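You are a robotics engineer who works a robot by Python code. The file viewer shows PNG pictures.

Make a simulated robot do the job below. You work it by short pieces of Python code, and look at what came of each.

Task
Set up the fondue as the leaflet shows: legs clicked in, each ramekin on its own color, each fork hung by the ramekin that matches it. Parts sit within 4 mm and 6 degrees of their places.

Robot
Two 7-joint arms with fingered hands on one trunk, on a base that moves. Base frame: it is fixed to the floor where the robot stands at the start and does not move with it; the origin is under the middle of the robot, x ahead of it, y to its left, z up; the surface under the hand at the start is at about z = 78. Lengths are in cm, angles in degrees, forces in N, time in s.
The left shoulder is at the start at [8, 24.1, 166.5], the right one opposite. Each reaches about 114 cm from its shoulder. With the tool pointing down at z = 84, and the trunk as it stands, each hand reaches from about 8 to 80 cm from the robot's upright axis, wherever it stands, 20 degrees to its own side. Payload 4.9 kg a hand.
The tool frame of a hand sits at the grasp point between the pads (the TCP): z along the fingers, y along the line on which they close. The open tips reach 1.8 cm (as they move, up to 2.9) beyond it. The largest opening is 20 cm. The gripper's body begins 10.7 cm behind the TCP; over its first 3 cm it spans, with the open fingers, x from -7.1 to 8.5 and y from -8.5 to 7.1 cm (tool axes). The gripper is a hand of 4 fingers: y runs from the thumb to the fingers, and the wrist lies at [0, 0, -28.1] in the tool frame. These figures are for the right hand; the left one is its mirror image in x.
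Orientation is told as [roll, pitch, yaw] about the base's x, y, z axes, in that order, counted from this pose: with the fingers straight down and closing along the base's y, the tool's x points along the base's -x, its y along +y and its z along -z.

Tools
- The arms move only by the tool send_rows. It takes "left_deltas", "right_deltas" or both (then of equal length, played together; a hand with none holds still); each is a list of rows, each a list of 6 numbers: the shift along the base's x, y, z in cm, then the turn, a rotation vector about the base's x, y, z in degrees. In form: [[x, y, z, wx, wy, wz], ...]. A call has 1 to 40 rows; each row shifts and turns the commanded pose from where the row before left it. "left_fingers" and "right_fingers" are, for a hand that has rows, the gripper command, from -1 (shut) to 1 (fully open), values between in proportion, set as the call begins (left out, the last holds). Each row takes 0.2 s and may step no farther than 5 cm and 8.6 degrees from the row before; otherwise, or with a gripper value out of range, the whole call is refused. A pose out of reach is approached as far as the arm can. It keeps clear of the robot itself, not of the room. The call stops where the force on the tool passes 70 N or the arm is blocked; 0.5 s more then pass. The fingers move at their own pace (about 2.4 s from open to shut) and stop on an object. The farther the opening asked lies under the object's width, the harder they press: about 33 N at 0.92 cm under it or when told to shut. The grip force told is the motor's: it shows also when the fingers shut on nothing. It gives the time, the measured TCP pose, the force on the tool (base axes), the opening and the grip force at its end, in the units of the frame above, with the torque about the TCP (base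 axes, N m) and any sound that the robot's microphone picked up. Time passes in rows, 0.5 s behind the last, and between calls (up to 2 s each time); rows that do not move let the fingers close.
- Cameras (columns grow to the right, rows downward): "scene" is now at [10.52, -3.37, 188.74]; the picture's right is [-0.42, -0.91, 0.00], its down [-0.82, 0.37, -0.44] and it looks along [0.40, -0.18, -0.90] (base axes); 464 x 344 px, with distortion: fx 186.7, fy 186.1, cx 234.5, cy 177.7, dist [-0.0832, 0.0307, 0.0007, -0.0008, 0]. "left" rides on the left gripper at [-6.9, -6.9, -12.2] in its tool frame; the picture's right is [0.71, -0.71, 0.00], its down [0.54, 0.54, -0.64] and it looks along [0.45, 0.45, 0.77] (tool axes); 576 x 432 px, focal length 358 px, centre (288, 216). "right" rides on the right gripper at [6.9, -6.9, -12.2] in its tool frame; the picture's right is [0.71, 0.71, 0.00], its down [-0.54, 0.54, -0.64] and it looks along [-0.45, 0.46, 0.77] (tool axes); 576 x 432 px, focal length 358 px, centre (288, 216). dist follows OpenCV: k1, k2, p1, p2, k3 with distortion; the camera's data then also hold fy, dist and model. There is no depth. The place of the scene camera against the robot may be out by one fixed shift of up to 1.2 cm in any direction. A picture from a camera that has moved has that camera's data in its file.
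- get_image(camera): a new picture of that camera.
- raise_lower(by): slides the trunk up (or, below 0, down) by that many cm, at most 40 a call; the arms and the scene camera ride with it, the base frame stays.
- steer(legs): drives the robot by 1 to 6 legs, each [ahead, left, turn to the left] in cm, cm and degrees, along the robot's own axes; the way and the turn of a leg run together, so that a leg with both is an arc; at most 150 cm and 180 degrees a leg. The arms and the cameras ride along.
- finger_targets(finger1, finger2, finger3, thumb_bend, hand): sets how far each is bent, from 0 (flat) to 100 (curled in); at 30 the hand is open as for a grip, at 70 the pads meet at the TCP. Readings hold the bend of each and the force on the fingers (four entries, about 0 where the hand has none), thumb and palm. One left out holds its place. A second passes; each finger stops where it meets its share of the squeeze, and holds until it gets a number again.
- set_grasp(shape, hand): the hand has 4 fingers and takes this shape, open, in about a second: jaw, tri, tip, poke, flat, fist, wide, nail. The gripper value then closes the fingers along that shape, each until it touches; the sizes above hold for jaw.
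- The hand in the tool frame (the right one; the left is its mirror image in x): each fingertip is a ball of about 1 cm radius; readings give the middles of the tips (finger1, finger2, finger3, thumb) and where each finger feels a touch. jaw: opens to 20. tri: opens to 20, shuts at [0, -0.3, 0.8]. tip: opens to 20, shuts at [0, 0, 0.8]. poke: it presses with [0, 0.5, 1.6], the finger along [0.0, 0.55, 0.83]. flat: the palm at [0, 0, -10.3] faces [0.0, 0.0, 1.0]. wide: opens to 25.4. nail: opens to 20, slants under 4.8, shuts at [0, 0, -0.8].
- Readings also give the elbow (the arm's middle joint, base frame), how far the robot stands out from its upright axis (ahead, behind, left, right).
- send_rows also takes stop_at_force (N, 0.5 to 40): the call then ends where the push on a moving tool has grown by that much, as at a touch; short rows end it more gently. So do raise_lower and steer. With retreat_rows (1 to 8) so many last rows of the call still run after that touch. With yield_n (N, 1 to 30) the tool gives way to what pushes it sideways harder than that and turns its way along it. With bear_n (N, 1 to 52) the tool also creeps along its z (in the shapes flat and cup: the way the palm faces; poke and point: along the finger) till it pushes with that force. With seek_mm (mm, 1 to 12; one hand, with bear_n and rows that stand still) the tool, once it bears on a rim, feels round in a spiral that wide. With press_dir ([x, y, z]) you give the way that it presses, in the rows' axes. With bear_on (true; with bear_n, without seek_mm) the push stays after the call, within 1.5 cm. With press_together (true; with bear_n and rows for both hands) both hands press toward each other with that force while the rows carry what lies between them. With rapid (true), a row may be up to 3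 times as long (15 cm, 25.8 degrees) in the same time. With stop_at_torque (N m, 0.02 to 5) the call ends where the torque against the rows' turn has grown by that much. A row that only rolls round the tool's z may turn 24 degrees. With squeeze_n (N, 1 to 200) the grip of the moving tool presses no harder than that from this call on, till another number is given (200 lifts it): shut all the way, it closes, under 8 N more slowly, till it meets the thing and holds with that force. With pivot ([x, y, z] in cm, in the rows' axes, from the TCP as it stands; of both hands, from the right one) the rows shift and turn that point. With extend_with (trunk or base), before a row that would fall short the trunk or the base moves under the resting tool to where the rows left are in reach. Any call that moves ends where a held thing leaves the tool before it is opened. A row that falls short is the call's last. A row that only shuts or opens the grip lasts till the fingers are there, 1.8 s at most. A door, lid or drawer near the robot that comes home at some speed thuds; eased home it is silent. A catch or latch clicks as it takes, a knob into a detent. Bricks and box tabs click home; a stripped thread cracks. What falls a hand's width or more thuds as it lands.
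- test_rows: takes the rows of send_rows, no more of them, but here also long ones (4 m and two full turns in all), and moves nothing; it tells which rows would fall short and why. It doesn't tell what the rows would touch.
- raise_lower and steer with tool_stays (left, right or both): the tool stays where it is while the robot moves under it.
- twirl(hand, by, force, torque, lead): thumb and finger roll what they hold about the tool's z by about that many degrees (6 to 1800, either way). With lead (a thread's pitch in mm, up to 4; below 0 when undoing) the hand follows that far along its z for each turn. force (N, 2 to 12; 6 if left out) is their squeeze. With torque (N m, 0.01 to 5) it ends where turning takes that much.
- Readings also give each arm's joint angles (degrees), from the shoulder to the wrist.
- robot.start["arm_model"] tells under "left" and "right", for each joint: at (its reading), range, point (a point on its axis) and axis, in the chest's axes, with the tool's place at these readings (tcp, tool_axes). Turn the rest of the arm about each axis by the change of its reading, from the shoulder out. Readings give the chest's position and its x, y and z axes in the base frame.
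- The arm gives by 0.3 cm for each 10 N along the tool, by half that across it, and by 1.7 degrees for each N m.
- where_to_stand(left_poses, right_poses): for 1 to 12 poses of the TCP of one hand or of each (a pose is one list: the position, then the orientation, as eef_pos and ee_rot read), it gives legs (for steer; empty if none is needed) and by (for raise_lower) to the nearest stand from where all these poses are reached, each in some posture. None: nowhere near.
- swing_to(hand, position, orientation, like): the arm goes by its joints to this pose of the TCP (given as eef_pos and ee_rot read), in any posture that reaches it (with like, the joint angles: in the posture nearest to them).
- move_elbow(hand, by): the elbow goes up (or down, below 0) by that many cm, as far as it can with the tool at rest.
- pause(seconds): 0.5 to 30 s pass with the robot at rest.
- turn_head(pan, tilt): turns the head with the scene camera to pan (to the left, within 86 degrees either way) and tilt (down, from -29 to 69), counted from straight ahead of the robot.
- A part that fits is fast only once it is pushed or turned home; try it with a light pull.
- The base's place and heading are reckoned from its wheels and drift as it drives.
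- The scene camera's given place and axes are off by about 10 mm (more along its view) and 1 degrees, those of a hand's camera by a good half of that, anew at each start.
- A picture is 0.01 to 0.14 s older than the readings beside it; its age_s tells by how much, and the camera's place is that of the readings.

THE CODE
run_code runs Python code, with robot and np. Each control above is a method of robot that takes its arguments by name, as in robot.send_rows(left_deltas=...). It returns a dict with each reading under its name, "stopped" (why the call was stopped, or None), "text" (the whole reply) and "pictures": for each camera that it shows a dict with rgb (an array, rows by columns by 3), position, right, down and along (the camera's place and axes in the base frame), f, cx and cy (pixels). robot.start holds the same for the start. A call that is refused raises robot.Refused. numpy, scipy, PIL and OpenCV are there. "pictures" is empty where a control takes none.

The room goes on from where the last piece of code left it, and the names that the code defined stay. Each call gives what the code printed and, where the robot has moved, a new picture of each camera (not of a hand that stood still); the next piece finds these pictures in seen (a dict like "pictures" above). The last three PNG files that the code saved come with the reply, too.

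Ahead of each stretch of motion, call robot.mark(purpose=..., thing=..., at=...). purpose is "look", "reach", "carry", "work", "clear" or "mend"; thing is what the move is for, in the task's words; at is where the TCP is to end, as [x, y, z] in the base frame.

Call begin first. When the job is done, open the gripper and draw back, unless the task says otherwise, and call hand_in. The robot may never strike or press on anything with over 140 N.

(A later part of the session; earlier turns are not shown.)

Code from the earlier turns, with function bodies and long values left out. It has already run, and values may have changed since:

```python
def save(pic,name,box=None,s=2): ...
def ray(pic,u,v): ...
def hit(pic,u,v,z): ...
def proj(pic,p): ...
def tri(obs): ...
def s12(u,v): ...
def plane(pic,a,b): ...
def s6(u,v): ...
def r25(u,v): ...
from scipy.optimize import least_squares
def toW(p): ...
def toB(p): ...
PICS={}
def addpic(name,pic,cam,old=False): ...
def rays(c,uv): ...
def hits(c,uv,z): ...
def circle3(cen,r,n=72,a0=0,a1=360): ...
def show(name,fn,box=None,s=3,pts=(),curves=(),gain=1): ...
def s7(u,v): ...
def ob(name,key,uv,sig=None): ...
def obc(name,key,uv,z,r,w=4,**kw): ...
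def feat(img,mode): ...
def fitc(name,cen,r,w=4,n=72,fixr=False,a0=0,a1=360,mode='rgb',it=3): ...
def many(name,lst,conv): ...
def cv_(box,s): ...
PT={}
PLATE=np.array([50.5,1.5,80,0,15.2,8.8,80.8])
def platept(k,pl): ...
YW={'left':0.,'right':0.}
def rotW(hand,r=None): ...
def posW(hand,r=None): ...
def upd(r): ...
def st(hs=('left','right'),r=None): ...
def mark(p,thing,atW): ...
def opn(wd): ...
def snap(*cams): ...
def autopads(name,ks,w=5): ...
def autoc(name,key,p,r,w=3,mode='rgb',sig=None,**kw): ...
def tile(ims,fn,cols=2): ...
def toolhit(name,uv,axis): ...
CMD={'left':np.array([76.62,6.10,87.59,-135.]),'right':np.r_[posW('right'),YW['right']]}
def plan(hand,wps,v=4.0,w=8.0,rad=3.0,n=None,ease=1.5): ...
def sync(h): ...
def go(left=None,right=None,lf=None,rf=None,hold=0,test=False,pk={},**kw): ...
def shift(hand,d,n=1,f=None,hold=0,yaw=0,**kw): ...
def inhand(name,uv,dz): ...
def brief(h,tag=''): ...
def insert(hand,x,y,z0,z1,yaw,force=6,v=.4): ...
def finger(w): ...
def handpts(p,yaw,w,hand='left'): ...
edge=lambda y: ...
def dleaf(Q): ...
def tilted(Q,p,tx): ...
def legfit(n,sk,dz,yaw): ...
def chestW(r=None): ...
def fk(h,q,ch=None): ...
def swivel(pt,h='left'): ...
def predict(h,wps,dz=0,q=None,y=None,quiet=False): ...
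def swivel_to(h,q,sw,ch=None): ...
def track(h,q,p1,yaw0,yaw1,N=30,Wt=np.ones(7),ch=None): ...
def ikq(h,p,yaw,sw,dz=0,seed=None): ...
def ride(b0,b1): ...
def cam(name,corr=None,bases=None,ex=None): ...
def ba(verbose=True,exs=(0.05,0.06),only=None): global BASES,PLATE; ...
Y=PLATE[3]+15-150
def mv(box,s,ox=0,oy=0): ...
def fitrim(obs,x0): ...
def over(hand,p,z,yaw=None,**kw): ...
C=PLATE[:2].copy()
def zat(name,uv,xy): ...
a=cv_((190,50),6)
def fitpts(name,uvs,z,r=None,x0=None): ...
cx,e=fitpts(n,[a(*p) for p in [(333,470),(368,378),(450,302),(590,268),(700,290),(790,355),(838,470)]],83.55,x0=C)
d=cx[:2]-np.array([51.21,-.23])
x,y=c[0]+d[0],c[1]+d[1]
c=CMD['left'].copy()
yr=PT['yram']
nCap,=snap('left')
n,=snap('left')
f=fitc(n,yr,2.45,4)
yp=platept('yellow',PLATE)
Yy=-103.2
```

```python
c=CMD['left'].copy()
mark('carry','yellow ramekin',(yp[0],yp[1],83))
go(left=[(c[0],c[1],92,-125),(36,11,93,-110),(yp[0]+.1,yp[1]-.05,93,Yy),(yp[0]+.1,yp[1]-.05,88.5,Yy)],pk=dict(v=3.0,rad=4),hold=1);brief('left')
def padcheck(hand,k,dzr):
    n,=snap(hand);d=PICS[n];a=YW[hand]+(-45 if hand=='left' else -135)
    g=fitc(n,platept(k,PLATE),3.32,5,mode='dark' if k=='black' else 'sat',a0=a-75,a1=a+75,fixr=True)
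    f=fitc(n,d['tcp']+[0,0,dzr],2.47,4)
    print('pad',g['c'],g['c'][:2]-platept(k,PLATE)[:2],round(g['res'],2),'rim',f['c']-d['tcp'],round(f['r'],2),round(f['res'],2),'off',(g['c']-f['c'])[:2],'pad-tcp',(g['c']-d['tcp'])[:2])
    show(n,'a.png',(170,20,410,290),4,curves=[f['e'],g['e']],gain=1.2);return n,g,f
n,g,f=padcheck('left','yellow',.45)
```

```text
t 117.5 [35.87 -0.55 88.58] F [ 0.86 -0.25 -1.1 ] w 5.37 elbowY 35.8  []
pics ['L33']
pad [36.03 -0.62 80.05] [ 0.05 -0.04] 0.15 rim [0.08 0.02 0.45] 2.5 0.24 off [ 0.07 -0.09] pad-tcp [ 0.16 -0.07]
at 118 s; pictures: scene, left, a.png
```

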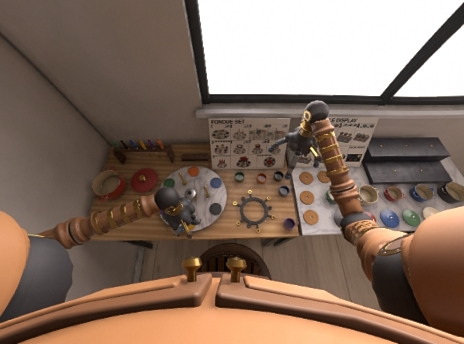

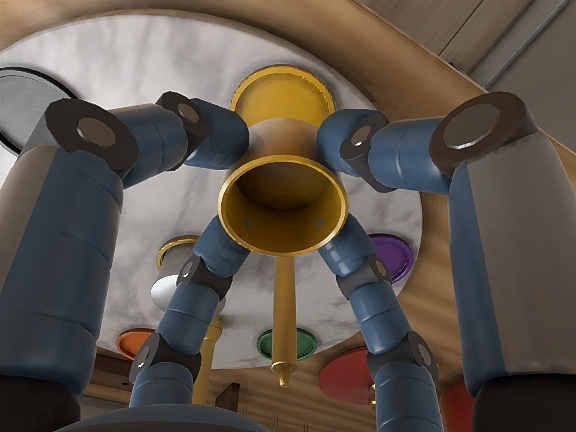

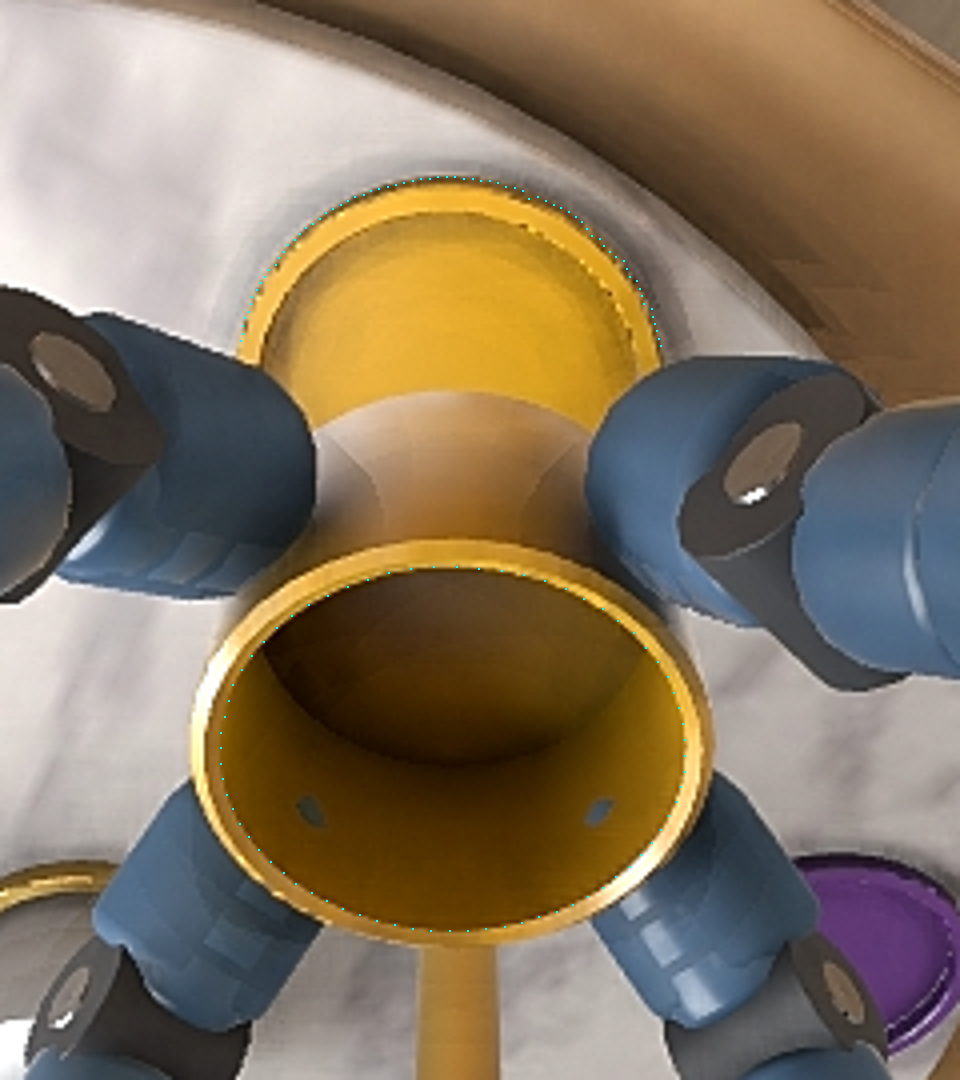

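```python
def setdown(hand,d,zfast,zend,force=4):
    c=CMD[hand].copy();x,y=c[0]+d[0],c[1]+d[1]
    go(**{hand:[(x,y,zfast,c[3])]},pk=dict(v=2));
    return insert(hand,x,y,zfast-.3,zend,c[3],force=force,v=.4)
r=setdown('left',[.13,-.07],84.2,82.3)
n,=snap('left');show(n,'a.png',(170,60,410,290),4,gain=1.2)
```

```text
insert t 120.5 [36.06 -0.47 82.7 ] F [-0.53 -1.01 -0.5 ] w 5.35 elbowY 34.9 stopped in row 7 (left hand): the force on the tool changed by as much []
pics ['L34']
at 121 s; pictures: scene, left, a.png
```

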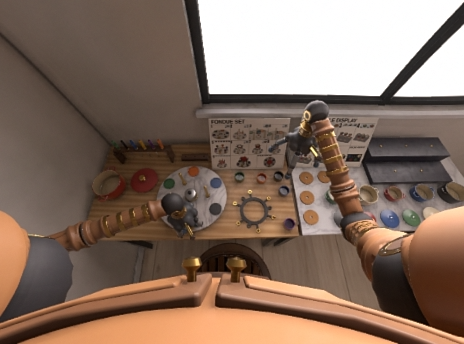

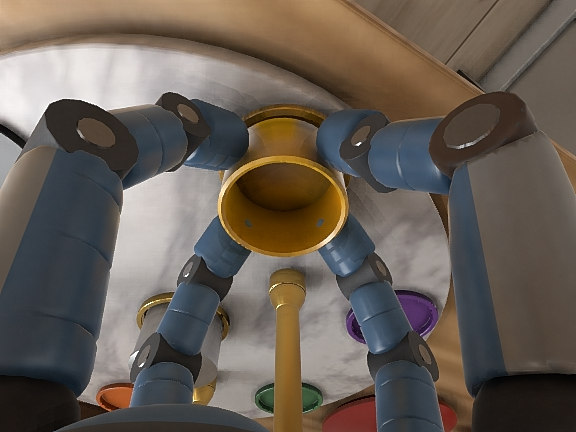

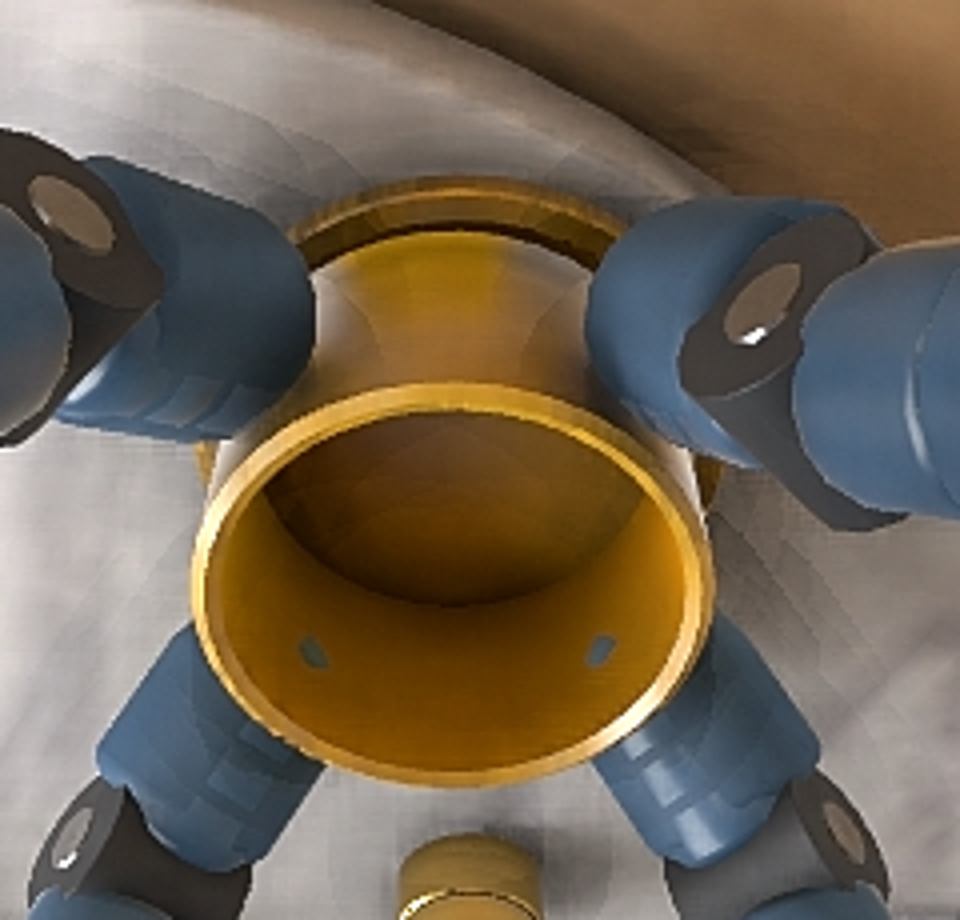

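```python
c=CMD['left'].copy()
mark('clear','yellow ramekin',(c[0],c[1],95))
shift('left',[0,0,0],1,f=opn(7))
go(left=[(c[0],c[1],95,Yy)],pk=dict(v=3));brief('left')
nY,=snap('left')
q=predict('left',[(40,20,98,-115),(53,41,98,-132.2)])
kr=PT['kram'];print(kr)
q=predict('right',[(kr[0],kr[1],87,-45)])
mark('reach','black ramekin',(kr[0],kr[1],81.1))
go(left=[(38,15,98,-112),(53,41,98,-132.2)],right=[(kr[0]-1.5,kr[1]-.5,96,-45),(kr[0],kr[1],87,-45)],rf=opn(7.6),pk=dict(v=3.0,rad=6));st()
n,s_,_=snap('right','scene','left')
f=fitc(n,np.r_[kr[:2],81.5],2.47,5);print(f['c'],f['r'],f['res'])
tile([show(nY,None,(190,20,390,200),3.5,curves=[circle3(np.r_[yp[:2],83.2],2.77)]),show(n,None,(190,50,390,230),3.5,curves=[f['e']],pts=[kr],gain=1.2)],'a.png')
```

```text
t 123.7 [36.29 -0.69 95.12] F [ 0.51 -0.34 -0.1 ] w 6.84 elbowY 36.4  []
pics ['L35']
[  40   20   98 -115] elbow [  9.51  45.97 138.91] maxY 46.0 sw 93 q [  97.   76. -127.  133.   53.  -76.   21.]
[  53.    41.    98.  -132.2] elbow [ 15.7   47.21 144.48] maxY 47.3 sw 103 q [  89.   82. -117.  100.   76.  -65.  -27.]
[ 63.59 -48.77  81.33]
[ 63.59 -48.77  87.   -45.  ] elbow [ 22.76 -57.44 110.96] maxY -57.4 sw 24 q [  61.   20.  -73.   96.   19. -102.  -31.]
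t 128.1 stopped: None
left W [52.93 41.16 97.98] rp [ 0.2 -0.1] yaw -132.2 F [-0.28 -0.15  0.4 ] T [-0.02  0.01 -0.01] w 6.84 g 0.0
   ff [0.0, 0.1, 0.0, 0.1, 0.0, 0.1] tips [[-4.52, -0.02, 0.84], [0.01, 4.53, 0.75], [4.51, -0.06, 0.77], [0.03, -4.52, 0.83]] 
   q [89.9, 81.8, -117.2, 100.1, 75.9, -64.8, -26.9] elbow [ 15.83  47.   144.65]
right W [ 63.24 -48.36  87.16] rp [-0.5  0. ] yaw -45.1 F [-0.63 -0.23  0.  ] T [-0.04  0.01 -0.01] w 7.48 g 0.1
   ff [0.1, 0.0, 0.0, 0.0, 0.0, 0.0] tips [[4.79, 0.02, 0.83], [0.03, 4.79, 0.88], [-4.78, 0.03, 0.88], [0.0, -4.86, 0.82]] 
   q [65.3, 26.3, -83.4, 96.4, 26.2, -98.9, -23.3] elbow [ 23.69 -62.14 112.76]
   > left joints allow a turn about the tool's z of: [140.0, -240.0]
   > right joints allow a turn about the tool's z of: [210.0, -190.0]
   > stops so far: 1
pics ['R36', 'S36', 'L36']
[ 63.49 -48.75  81.5 ] 2.6148913810929213 0.576194496286398
at 128 s; pictures: scene, right, left, a.png
```

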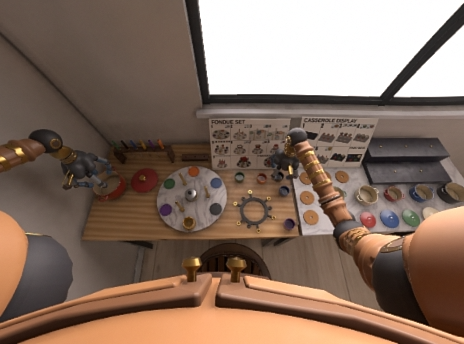

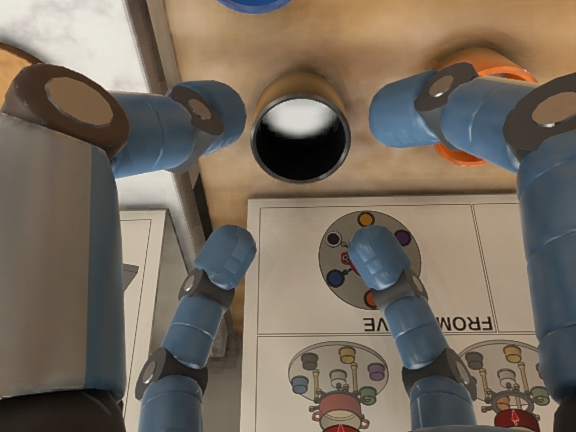

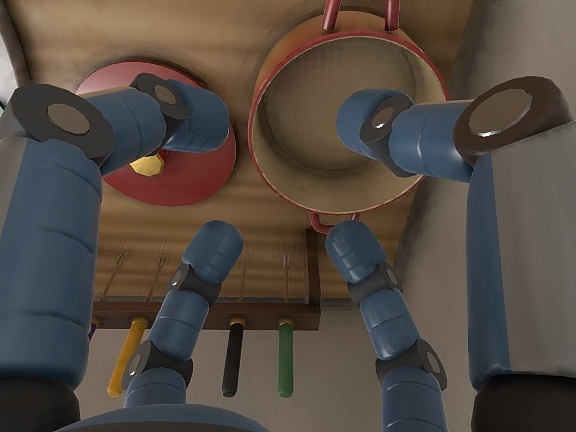

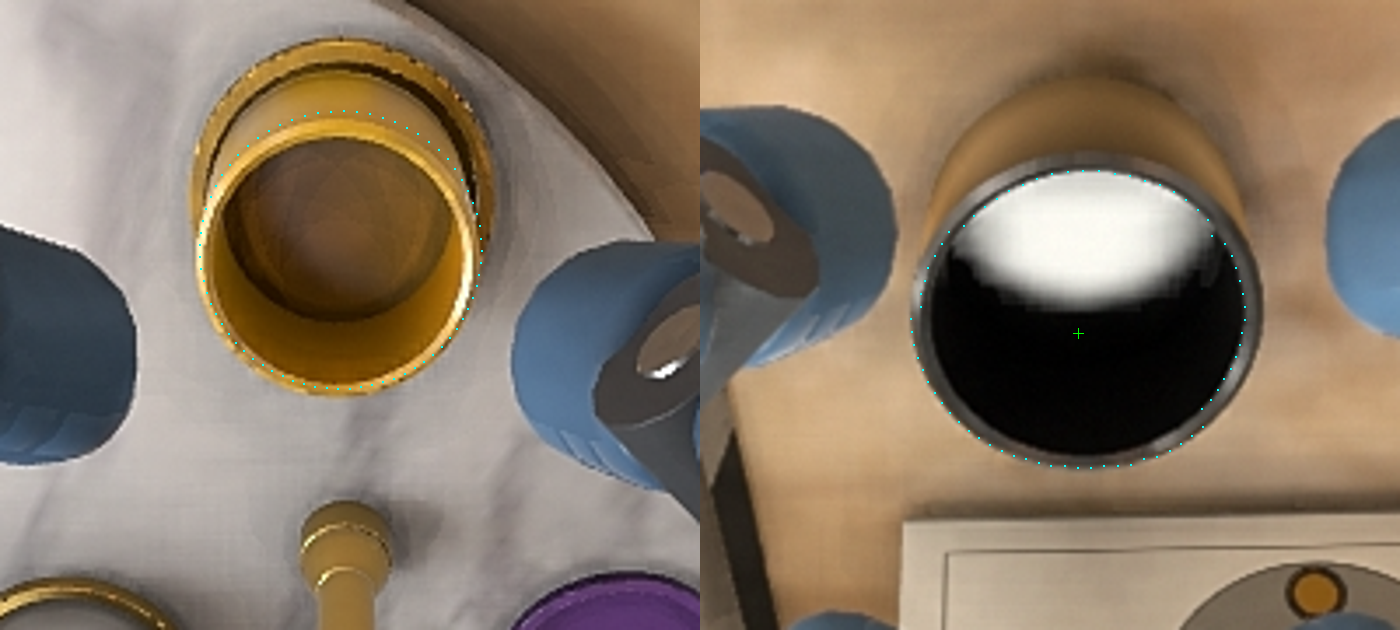

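```python
a=mv((190,50),3.5,700)
cx,e=fitpts(n,[a(*p) for p in [(911,312),(1263,312),(1088,152),(1088,469),(965,197),(1212,197),(960,420),(1215,420)]],81.5,x0=kr[:2]);print(cx,e)
CMD['right'][4:6]=[-.35,0]
over('right',cx[:2],81.1,pk=dict(v=2));brief('right')
shift('right',[0,0,0],1,f=opn(5.0),hold=2);st(['right'])
n,=snap('right')
f=fitc(n,np.r_[posW('right')[:2],81.5],2.77,5);print(f['c']-posW('right'),f['r'],f['res'])
show(n,'a.png',(200,100,420,290),4,curves=[f['e']],gain=1.3)
kp=platept('black',PLATE)
q=predict('right',[(63,-48,93,-45),(kp[0],kp[1],93,-13.6),(kp[0],kp[1],82.7,-13.6)])
```

```text
[ 63.34 -48.65   2.77] 0.027164832476778145
 t 129.5 [ 63.39 -48.79  81.32] F [-0.77 -0.38  0.  ] w 7.48 elbowY -61.2  []
t 131.2 stopped: None
right W [ 63.37 -48.79  81.33] rp [ 0.  -0.2] yaw -45.1 F [-0.63 -0.23  0.7 ] T [0.03 0.   0.03] w 5.48 g 18.5
   ff [16.5, 16.7, 15.8, 0.0, 16.8, 0.0] tips [[3.37, 0.0, 0.64], [-0.06, 3.45, 0.55], [-3.43, -0.02, 0.7], [-0.01, -3.34, 0.75]] 
   q [65.7, 25.1, -85.1, 89.3, 25.0, -91.3, -25.4] elbow [ 23.41 -61.41 112.21]
   > left_mean force: [0.19, 0.09, 0.18]
   > right_mean force: [0.26, 0.02, -0.18]
   > right_touch: [[2.84, 0.11, 0.73], [-0.05, 2.73, 0.71], [-2.82, -0.19, 0.66], [0.16, -2.78, 0.69]]
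   > right joints allow a turn about the tool's z of: [210.0, -190.0]
   > stops so far: 1
pics ['R37']
[0.01 0.1  0.17] 2.660757721143076 0.8942276814808144
[ 63 -48  93 -45] elbow [ 24.7  -62.72 113.65] maxY -60.9 sw 33 q [  65.   28.  -81.  103.   29. -106.  -21.]
[ 43.93 -13.5   93.   -13.6 ] elbow [ 24.16 -48.16 109.71] maxY -48.2 sw 20 q [  33.   16.  -89.  113.   17. -112.  -14.]
[ 43.93 -13.5   82.7  -13.6 ] elbow [ 22.07 -48.84 109.21] maxY -48.2 sw 20 q [  42.   14. -100.  101.   14.  -98.  -16.]
at 131 s; pictures: scene, right, a.png
```

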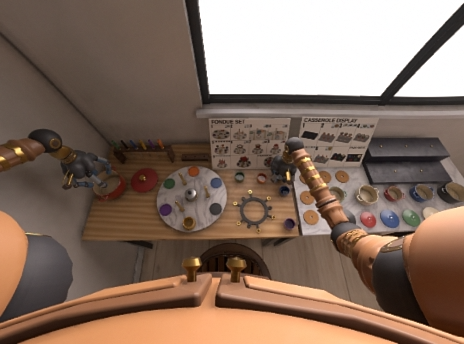

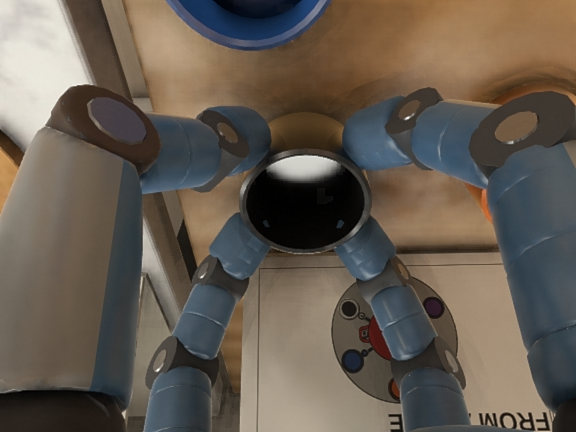

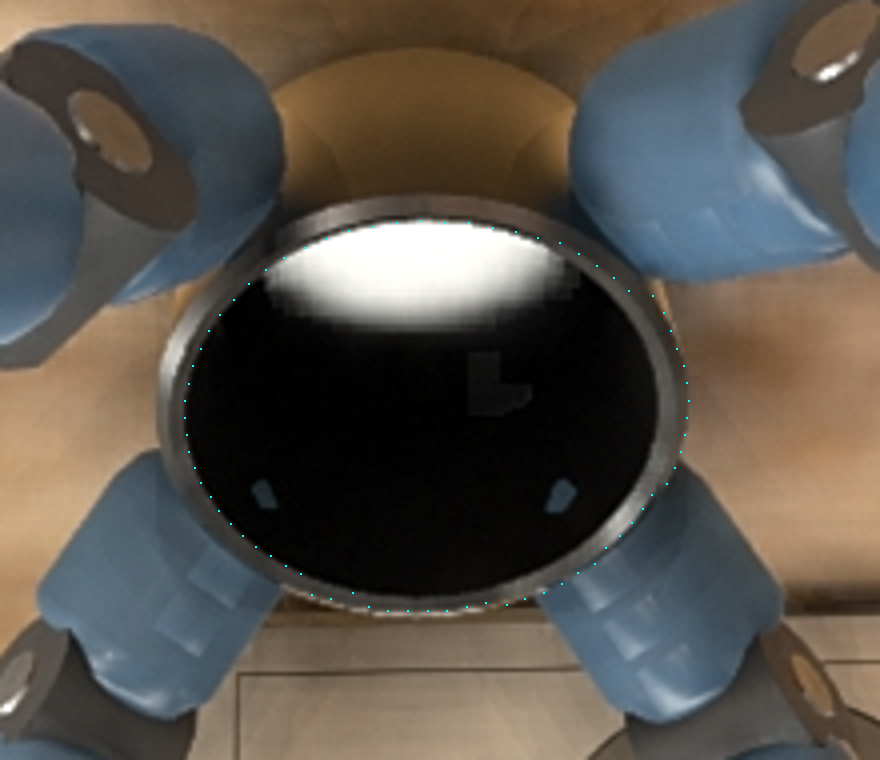

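```python
c=CMD['right'].copy();zg=posW('right')[2]
mark('carry','black ramekin',(kp[0],kp[1],83))
go(right=[(c[0],c[1],89,-45),(46,-24,91.5,-13.6),(kp[0]+.2,kp[1]-.1,91.5,-13.6),(kp[0]+.2,kp[1]-.1,88.7,-13.6)],pk=dict(v=3.2,rad=4),hold=1);st(['right'])
n,g,f=padcheck('right','black',81.5-zg)
```

```text
t 136.1 stopped: None
right W [ 43.85 -13.27  88.99] rp [0.1 0.3] yaw -13.7 F [-0.11 -0.99 -0.5 ] T [ 0.01 -0.02  0.  ] w 5.48 g 17.1
   ff [14.0, 13.3, 13.7, 0.0, 13.4, 0.0] tips [[3.37, 0.0, 0.64], [0.01, 3.43, 0.64], [-3.43, -0.02, 0.7], [-0.01, -3.34, 0.75]] 
   q [37.7, 7.4, -88.3, 108.2, 8.1, -108.0, -23.2] elbow [ 18.92 -45.69 108.33]
   > right_touch: [[2.82, 0.14, 0.73], [-0.06, 2.8, 0.64], [-2.79, -0.03, 0.7], [0.05, -2.76, 0.73]]
   > right joints allow a turn about the tool's z of: [200.0, -220.0]
   > stops so far: 1
pics ['R38']
pad [ 43.91 -13.52  80.05] [-0.02 -0.02] 0.27 rim [0.08 0.05 0.17] 2.57 0.49 off [-0.02 -0.3 ] pad-tcp [ 0.06 -0.25]
at 136 s; pictures: scene, right, a.png
```

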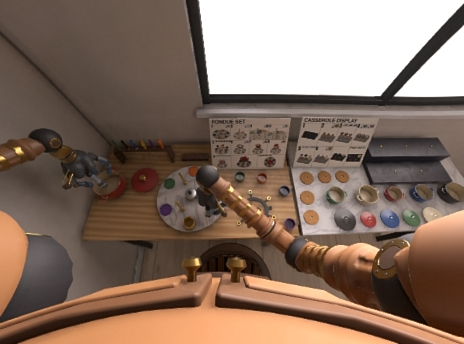

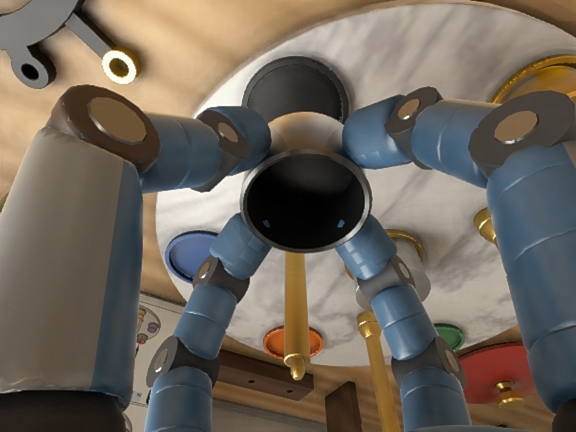

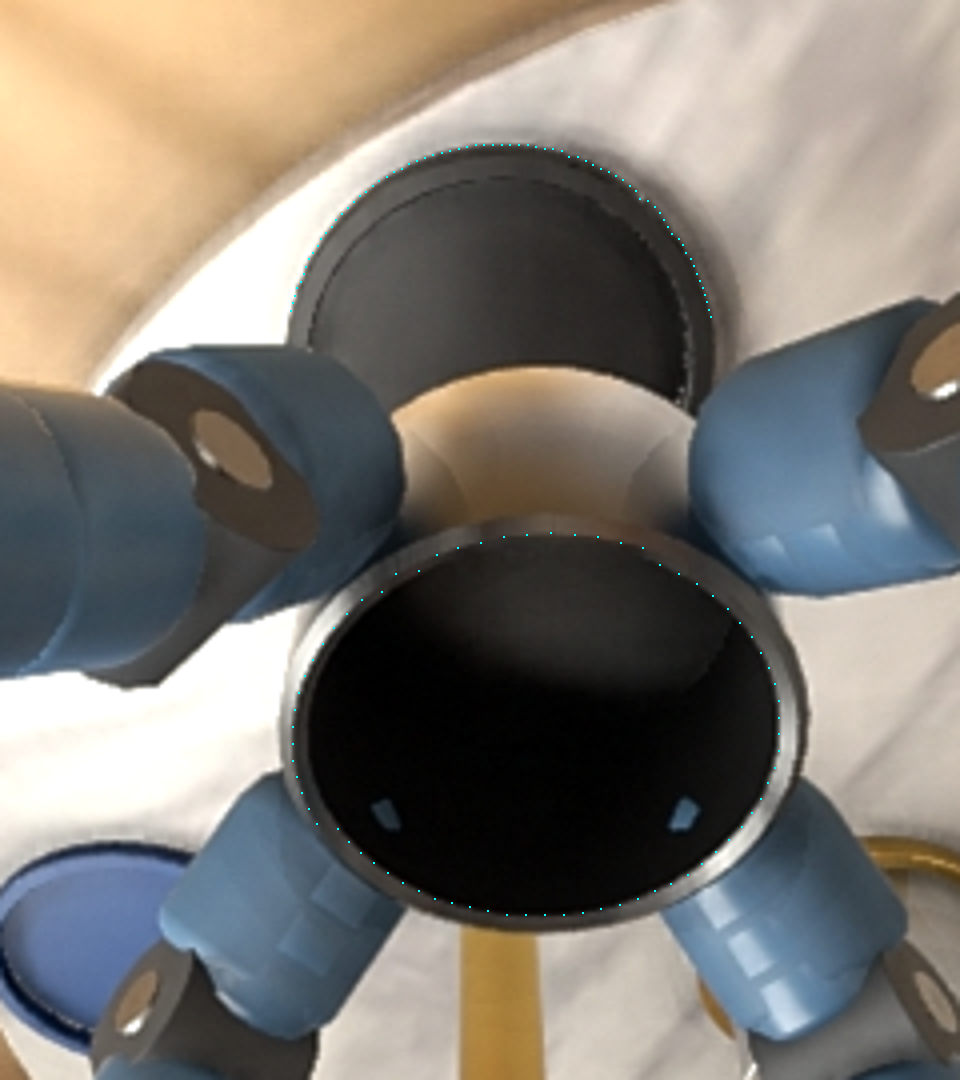

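```python
ob(n,'black',g['uv'],.6)
r=setdown('right',[.02,-.2],84.3,82.4)
n,g,f=padcheck('right','black',81.5-zg)
```

```text
insert t 139.5 [ 43.87 -13.58  83.05] F [-0.77 -0.24  1.3 ] w 5.48 elbowY -46.4 stopped in row 7 (right hand): the force on the tool changed by as muc []
pics ['R39']
pad [ 43.85 -13.52  80.05] [-0.09 -0.02] 0.32 rim [-0.09 -0.07  0.17] 2.65 0.83 off [0.06 0.13] pad-tcp [-0.03  0.06]
at 139 s; pictures: scene, right, a.png
```

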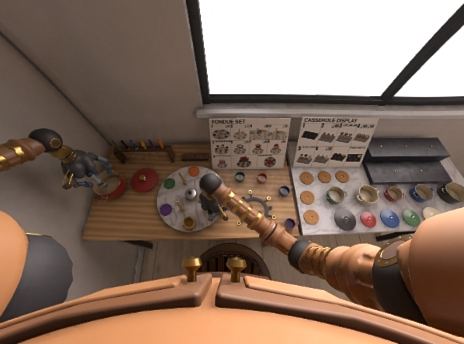

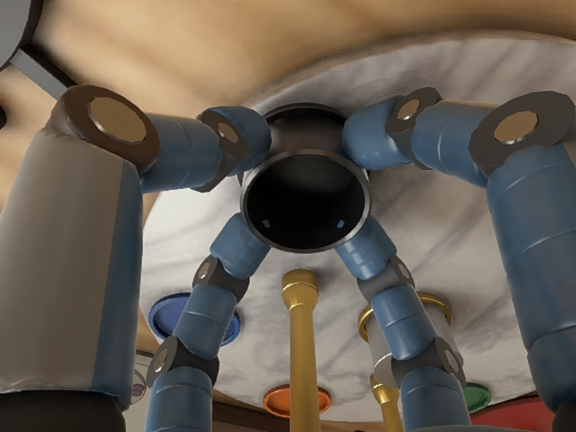

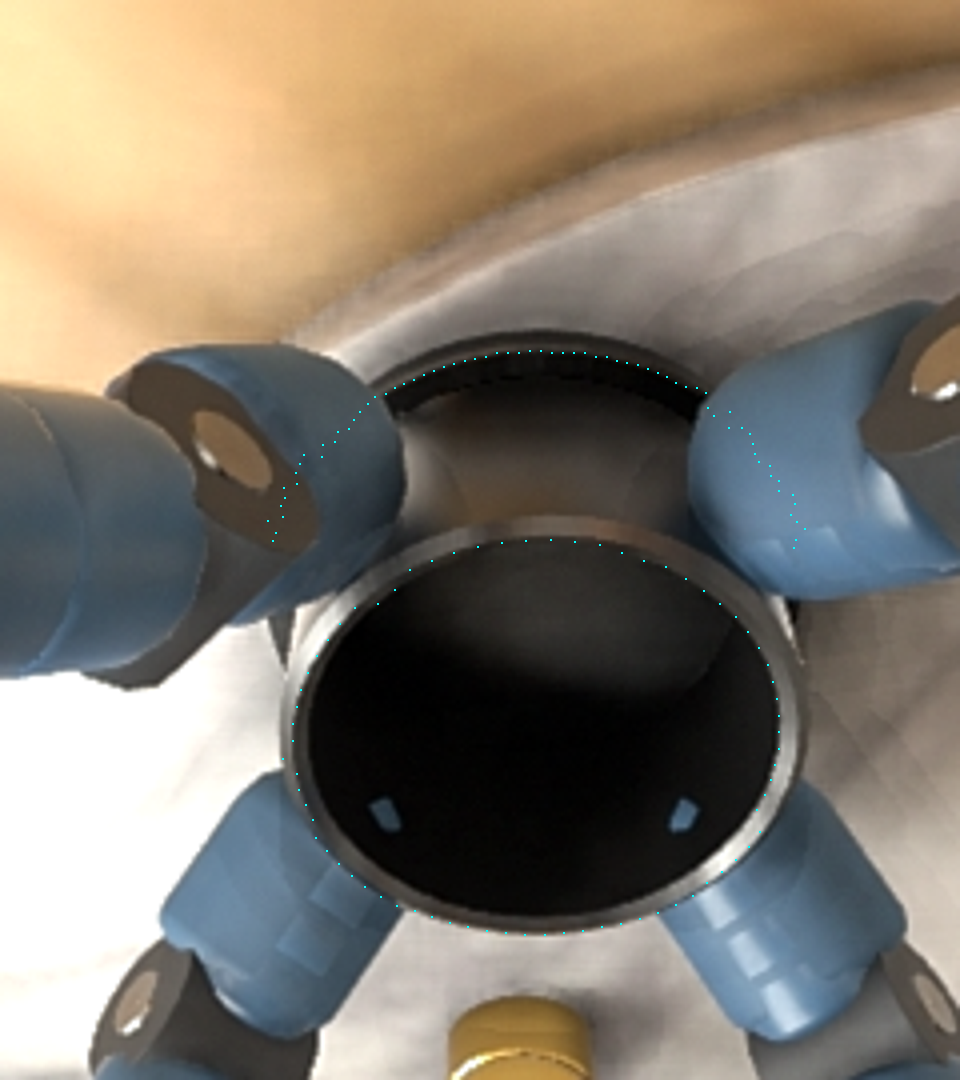

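```python
c=CMD['right']
for k,y in (('green',-43.2),('purple',-43.6),('orange',-73.6),('orange',16.4),('blue',-73.2)):
    p=platept(k,PLATE);print(k,y);wp=[(c[0],c[1],96.5,c[3]),(p[0],p[1],96.5,y),(p[0],p[1],82.9,y)]
    go(right=wp,test=True);q=predict('right',wp[1:])
a=cv_((80,130),6)
for k,uv in dict(bram=(1222,363),pram=(1256,561),kram=(1189,274),oram=(1088,287)).items(): print(k,hits(cam('S18'),a(*uv),81.5)[0],PT.get(k))
f=fitc('R37',[54,-51,81.5],2.77,8,a0=-50,a1=70,fixr=True);print(f['c'])
```

```text
green -43.2
16 every row is in reach
[ 58.37  13.21  96.5  -43.2 ] elbow [ 41.55 -24.61 125.98] maxY -24.6 sw 40 q [-29.  50. -52.  57.  37. -93.  23.]
[ 58.37  13.21  82.9  -43.2 ] elbow [ 37.96 -19.5  126.51] maxY -19.5 sw 44 q [-39.  51. -51.  30.  39. -73.  16.]
purple -43.6
15 every row is in reach
[ 43.19  12.78  96.5  -43.6 ] elbow [ 35.73 -27.42 119.04] maxY -27.4 sw 33 q [ -29.   38.  -53.   80.   31. -103.   37.]
[ 43.19  12.78  82.9  -43.6 ] elbow [ 33.26 -26.79 117.7 ] maxY -26.8 sw 34 q [-33.  36. -55.  63.  28. -86.  33.]
orange -73.6
16 every row is in reach
[ 66.33   0.28  96.5  -73.6 ] elbow [ 42.51 -33.63 122.15] maxY -33.6 sw 34 q [-14.  43. -48.  68.  31. -98.  42.]
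[ 66.33   0.28  82.9  -73.6 ] elbow [ 40.73 -30.77 121.56] maxY -30.8 sw 36 q [-20.  42. -49.  48.  31. -80.  38.]
orange 16.4
15 every row is in reach
[66.33  0.28 96.5  16.4 ] elbow [ 45.5  -35.58 124.8 ] maxY -35.6 sw 46 q [ -9.  49. -62.  68.  42. -94. -42.]
[66.33  0.28 82.9  16.4 ] elbow [ 42.87 -31.79 123.25] maxY -31.8 sw 49 q [-16.  46. -63.  48.  41. -77. -48.]
blue -73.2
15 every row is in reach
[ 59.11 -13.08  96.5  -73.2 ] elbow [ 33.41 -43.75 113.54] maxY -43.8 sw 23 q [   6.   26.  -54.   97.   22. -111.   36.]
[ 59.11 -13.08  82.9  -73.2 ] elbow [ 30.63 -43.38 112.12] maxY -43.4 sw 23 q [  6.  22. -56.  82.  18. -94.  33.]
bram [ 54.09 -50.49  81.5 ] None
pram [ 36.02 -51.38  81.5 ] None
kram [ 63.19 -48.39  81.5 ] [ 63.59 -48.77  81.33]
oram [ 61.77 -38.71  81.5 ] [ 62.12 -38.95  81.18]
[ 54.05 -50.91  81.5 ]
at 139 s; pictures: scene
```

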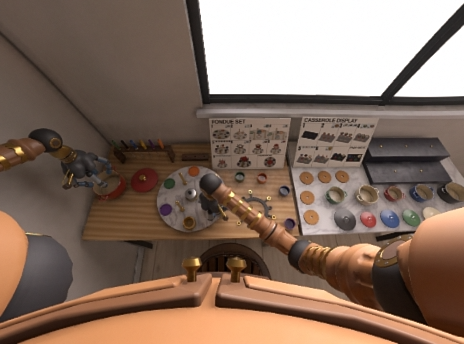

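```python
def leave(hand,thing,z=94.5,w=7.0):
    c=CMD[hand].copy();mark('clear',thing,(c[0],c[1],z));shift(hand,[0,0,0],1,f=opn(w));return c
def rimfit(hand,p):
    n,=snap(hand);f=fitc(n,np.r_[p[:2],81.45],2.47,7);print('rim',f['c'],round(f['r'],2),round(f['res'],2),'tcp',posW(hand),'cmd',CMD[hand][:3])
    show(n,'a.png',(190,50,410,230),4,curves=[f['e']],gain=1.2);return n,f
c=leave('right','black ramekin');gr=PT['gram']
mark('reach','green ramekin',(gr[0],gr[1],81.2))
go(right=[(c[0],c[1],95,c[3]),(gr[0]-1,gr[1]-.5,95,-45),(gr[0]+.15,gr[1]-.1,86.5,-45)],rf=opn(7.6),pk=dict(v=3.2,rad=3));brief('right')
n,f=rimfit('right',gr)
```

```text
t 144.9 [ 62.48 -26.28  86.5 ] F [0.06 0.36 0.6 ] w 7.58 elbowY -50.3  []
pics ['R40']
rim [ 62.75 -26.08  81.45] 2.52 0.2 tcp [ 62.48 -26.28  86.5 ] cmd [ 62.91 -26.44  86.5 ]
at 145 s; pictures: scene, right, a.png
```

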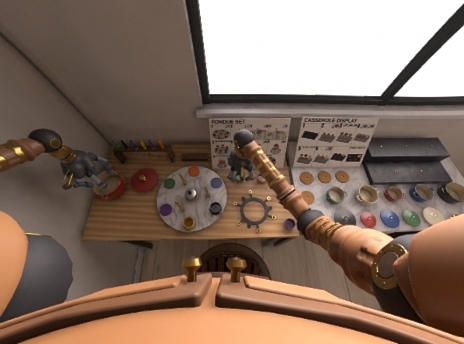

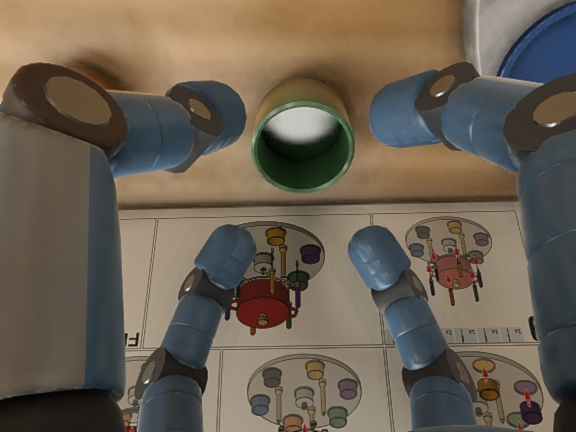

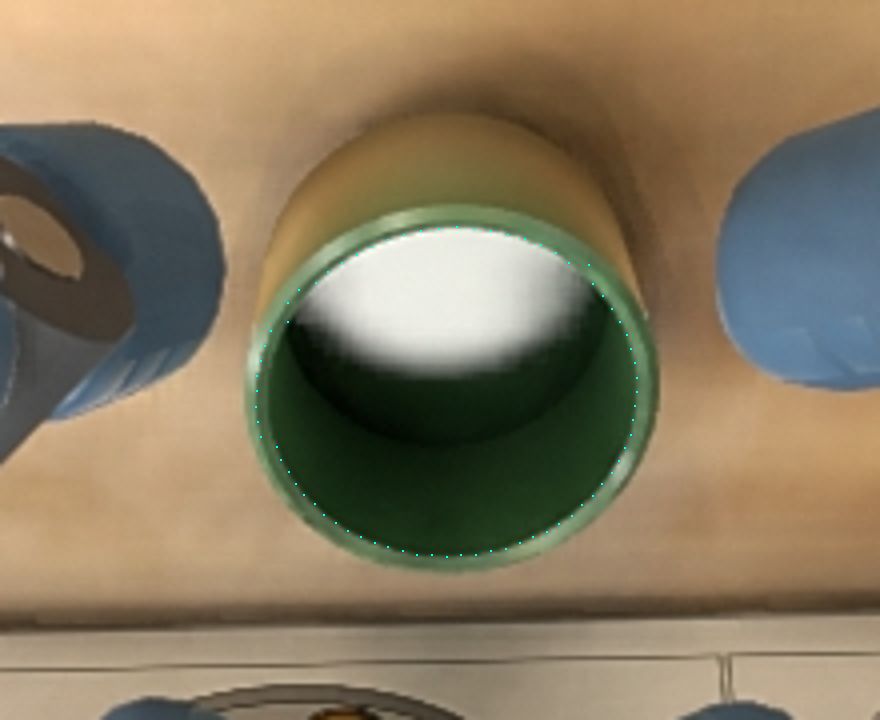

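```python
def pick(hand,p,z=81.15,w=5.0):
    off=(CMD[hand][:3]-posW(hand))*.75
    go(**{hand:[(p[0]+off[0],p[1]+off[1],z,CMD[hand][3])]},pk=dict(v=2));brief(hand,'down')
    r=shift(hand,[0,0,0],1,f=opn(w),hold=2);ff=np.array(r[hand+'_finger forces'])[[0,1,2,4]]
    print('grip',r[hand+'_gripper_width'],ff,np.array(r[hand+'_fingertips']).mean(0));return ff.min()>5
ok=pick('right',f['c']);zg=posW('right')[2];nG,=snap('right')
if ok:
    c=CMD['right'].copy();p=platept('green',PLATE)
    mark('carry','green ramekin',(p[0],p[1],83))
    go(right=[(c[0],c[1],88,-45),(61,-17,97,-44),(p[0]+.3,p[1]-.15,97,-43.2),(p[0]+.3,p[1]-.15,88.7,-43.2)],pk=dict(v=3.2,rad=3),hold=1);st(['right'])
    n,g,f=padcheck('right','green',81.45-zg)
im=show('R40',None,(210,205,510,345),5,gain=1.5).rotate(180);im.save('b.png')
im=show(nG,None,(210,245,576,432),4,gain=1.5).rotate(180);im.save('c.png')
```

```text
down t 146.2 [ 62.65 -25.99  81.12] F [-0.09  0.49  0.4 ] w 7.58 elbowY -49.4  []
grip 5.45 [15.8 15.6 15.6 15.5] [-0.01  0.    0.69]
pics ['R41']
t 152.6 stopped: None
right W [58.11 13.46 88.7 ] rp [-0.3  0.2] yaw -43.4 F [-0.27 -0.29 -0.6 ] T [-0.01 -0.   -0.04] w 5.35 g 12.5
   ff [10.3, 9.8, 10.6, 0.0, 10.4, 0.0] tips [[3.37, -0.02, 0.73], [-0.08, 3.46, 0.69], [-3.36, -0.05, 0.7], [0.02, -3.43, 0.64]] 
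   q [-33.3, 48.5, -49.4, 46.0, 35.1, -83.6, 19.9] elbow [ 39.65 -23.44 124.81]
   > right_touch: [[2.66, -0.01, 0.65], [-0.07, 2.61, 0.63], [-2.78, -0.13, 0.66], [0.1, -2.65, 0.63]]
   > right joints allow a turn about the tool's z of: [160.0, -200.0]
   > stops so far: 1
pics ['R42']
pad [58.29 13.34 80.05] [-0.07  0.14] 0.34 rim [0.01 0.06 0.46] 2.48 0.15 off [ 0.17 -0.17] pad-tcp [ 0.19 -0.11]
at 153 s; pictures: scene, right, a.png, b.png, c.png
```

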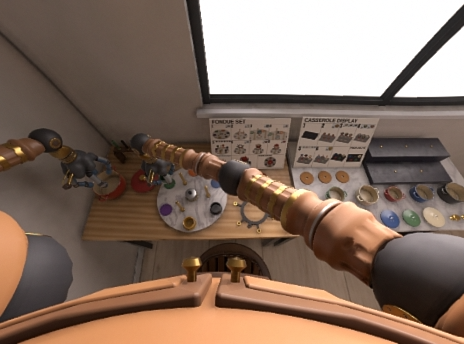

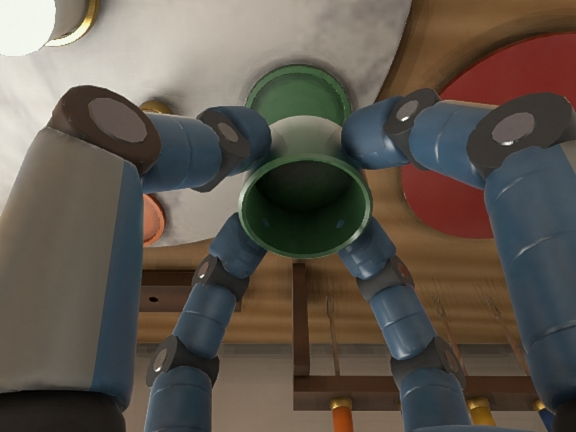

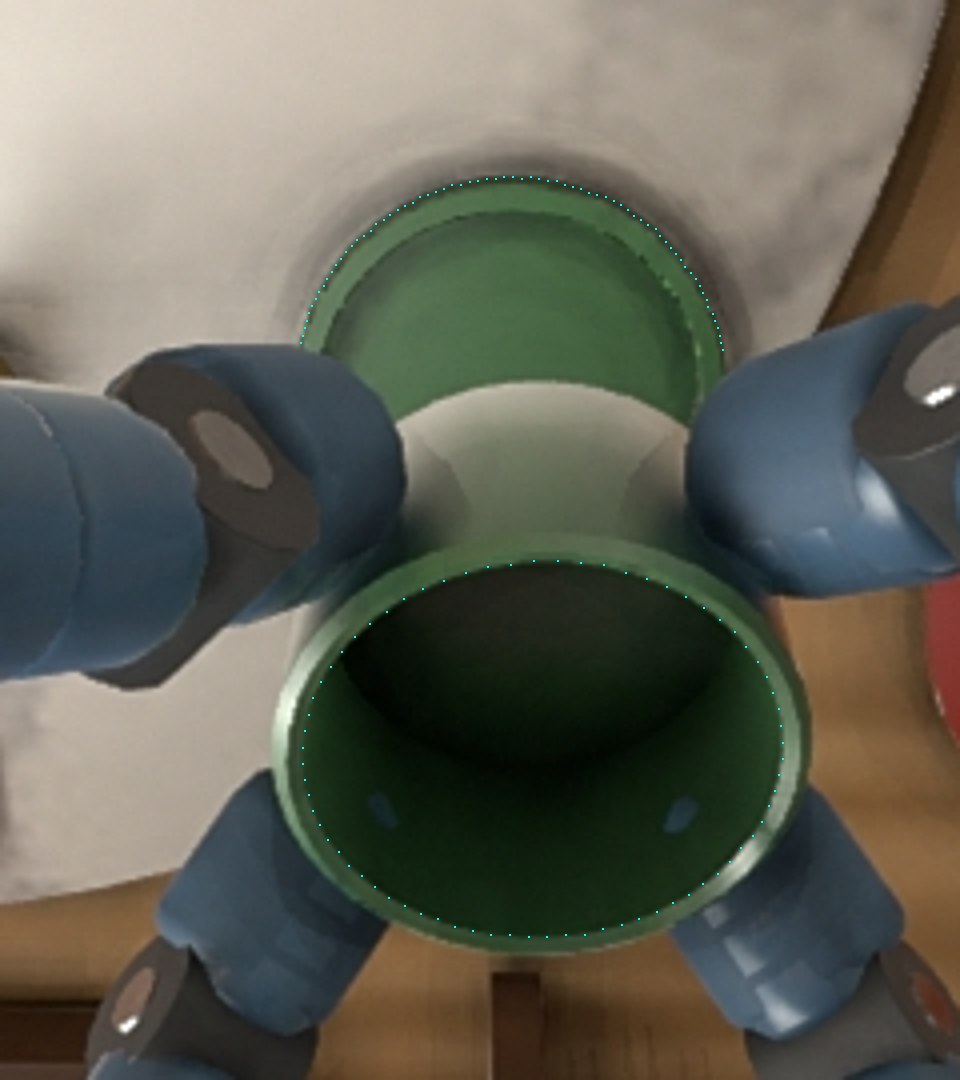

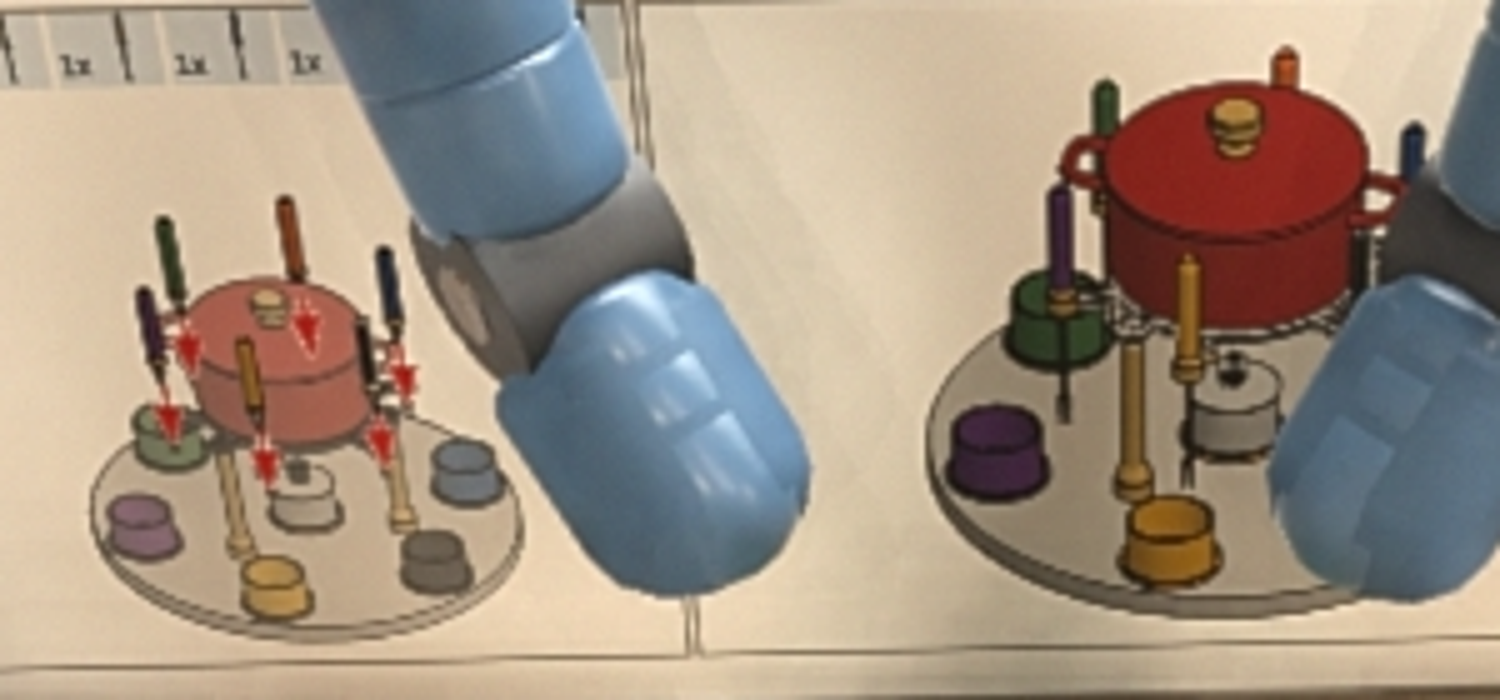

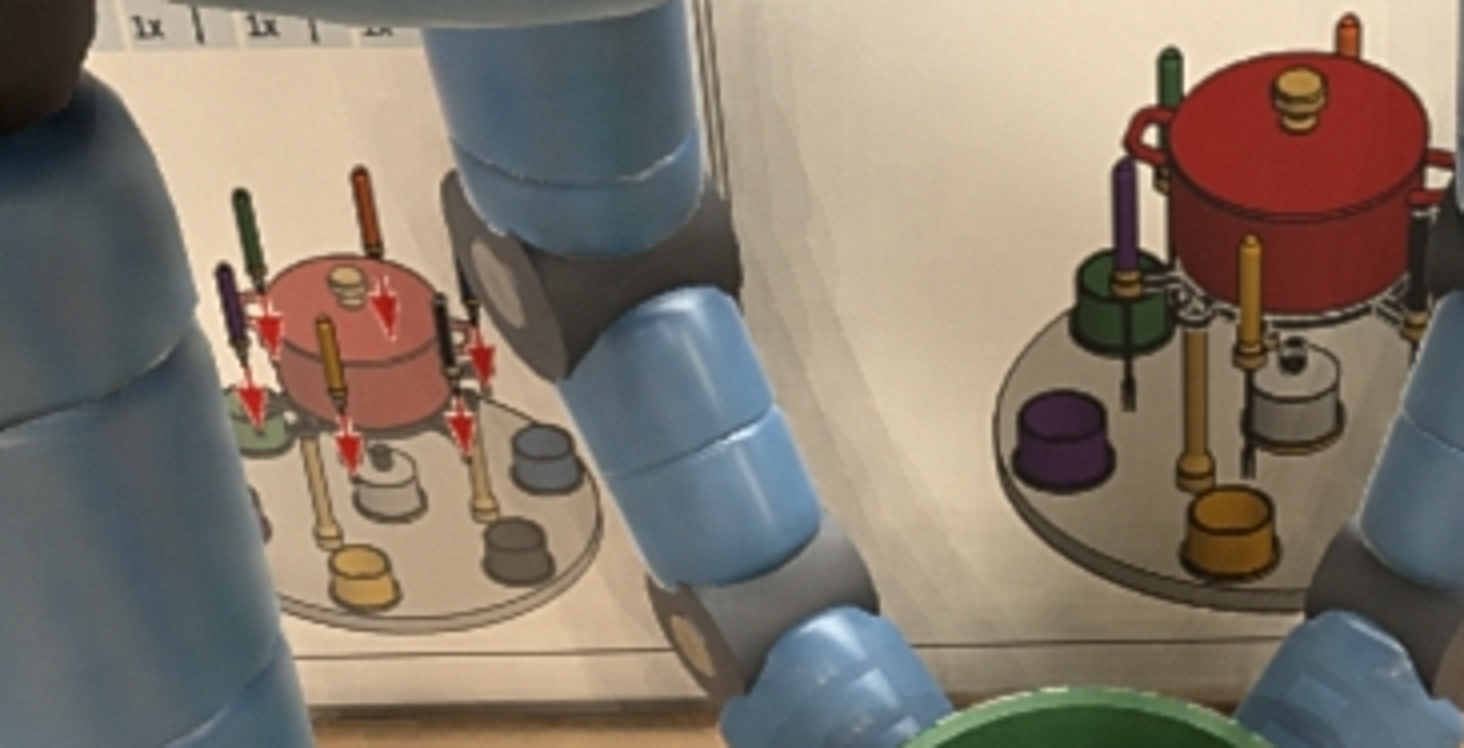

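```python
ob(n,'green',g['uv'],.6)
r=setdown('right',[.15,-.13],84.2,82.2)
n,=snap('right');show(n,'b.png',(190,60,430,290),3.5,gain=1.2)
z=posW('right')[2]
if 82.5<z<83.0:
    c=leave('right','green ramekin');o=PT['oram']
    mark('reach','orange ramekin',(o[0],o[1],81.2))
    go(right=[(c[0],c[1],96,c[3]),(60,-18,96,-45),(o[0]-.5,o[1],93,-45),(o[0]+.3,o[1]-.1,86.5,-45)],rf=opn(7.6),pk=dict(v=3.4,rad=3));brief('right')
    n,f=rimfit('right',o)
```

```text
insert t 155.5 [58.55 13.37 82.92] F [-2.24 -0.64  0.2 ] w 5.37 elbowY -19.7 stopped in row 6 (right hand): the force on the tool changed by as muc []
pics ['R43']
 t 163.1 [ 62.06 -39.12  86.45] F [0.41 0.3  0.1 ] w 7.64 elbowY -50.5  []
pics ['R44']
rim [ 62.17 -38.83  81.45] 2.49 0.14 tcp [ 62.06 -39.12  86.45] cmd [ 62.42 -39.05  86.5 ]
at 163 s; pictures: scene, right, b.png, a.png
```

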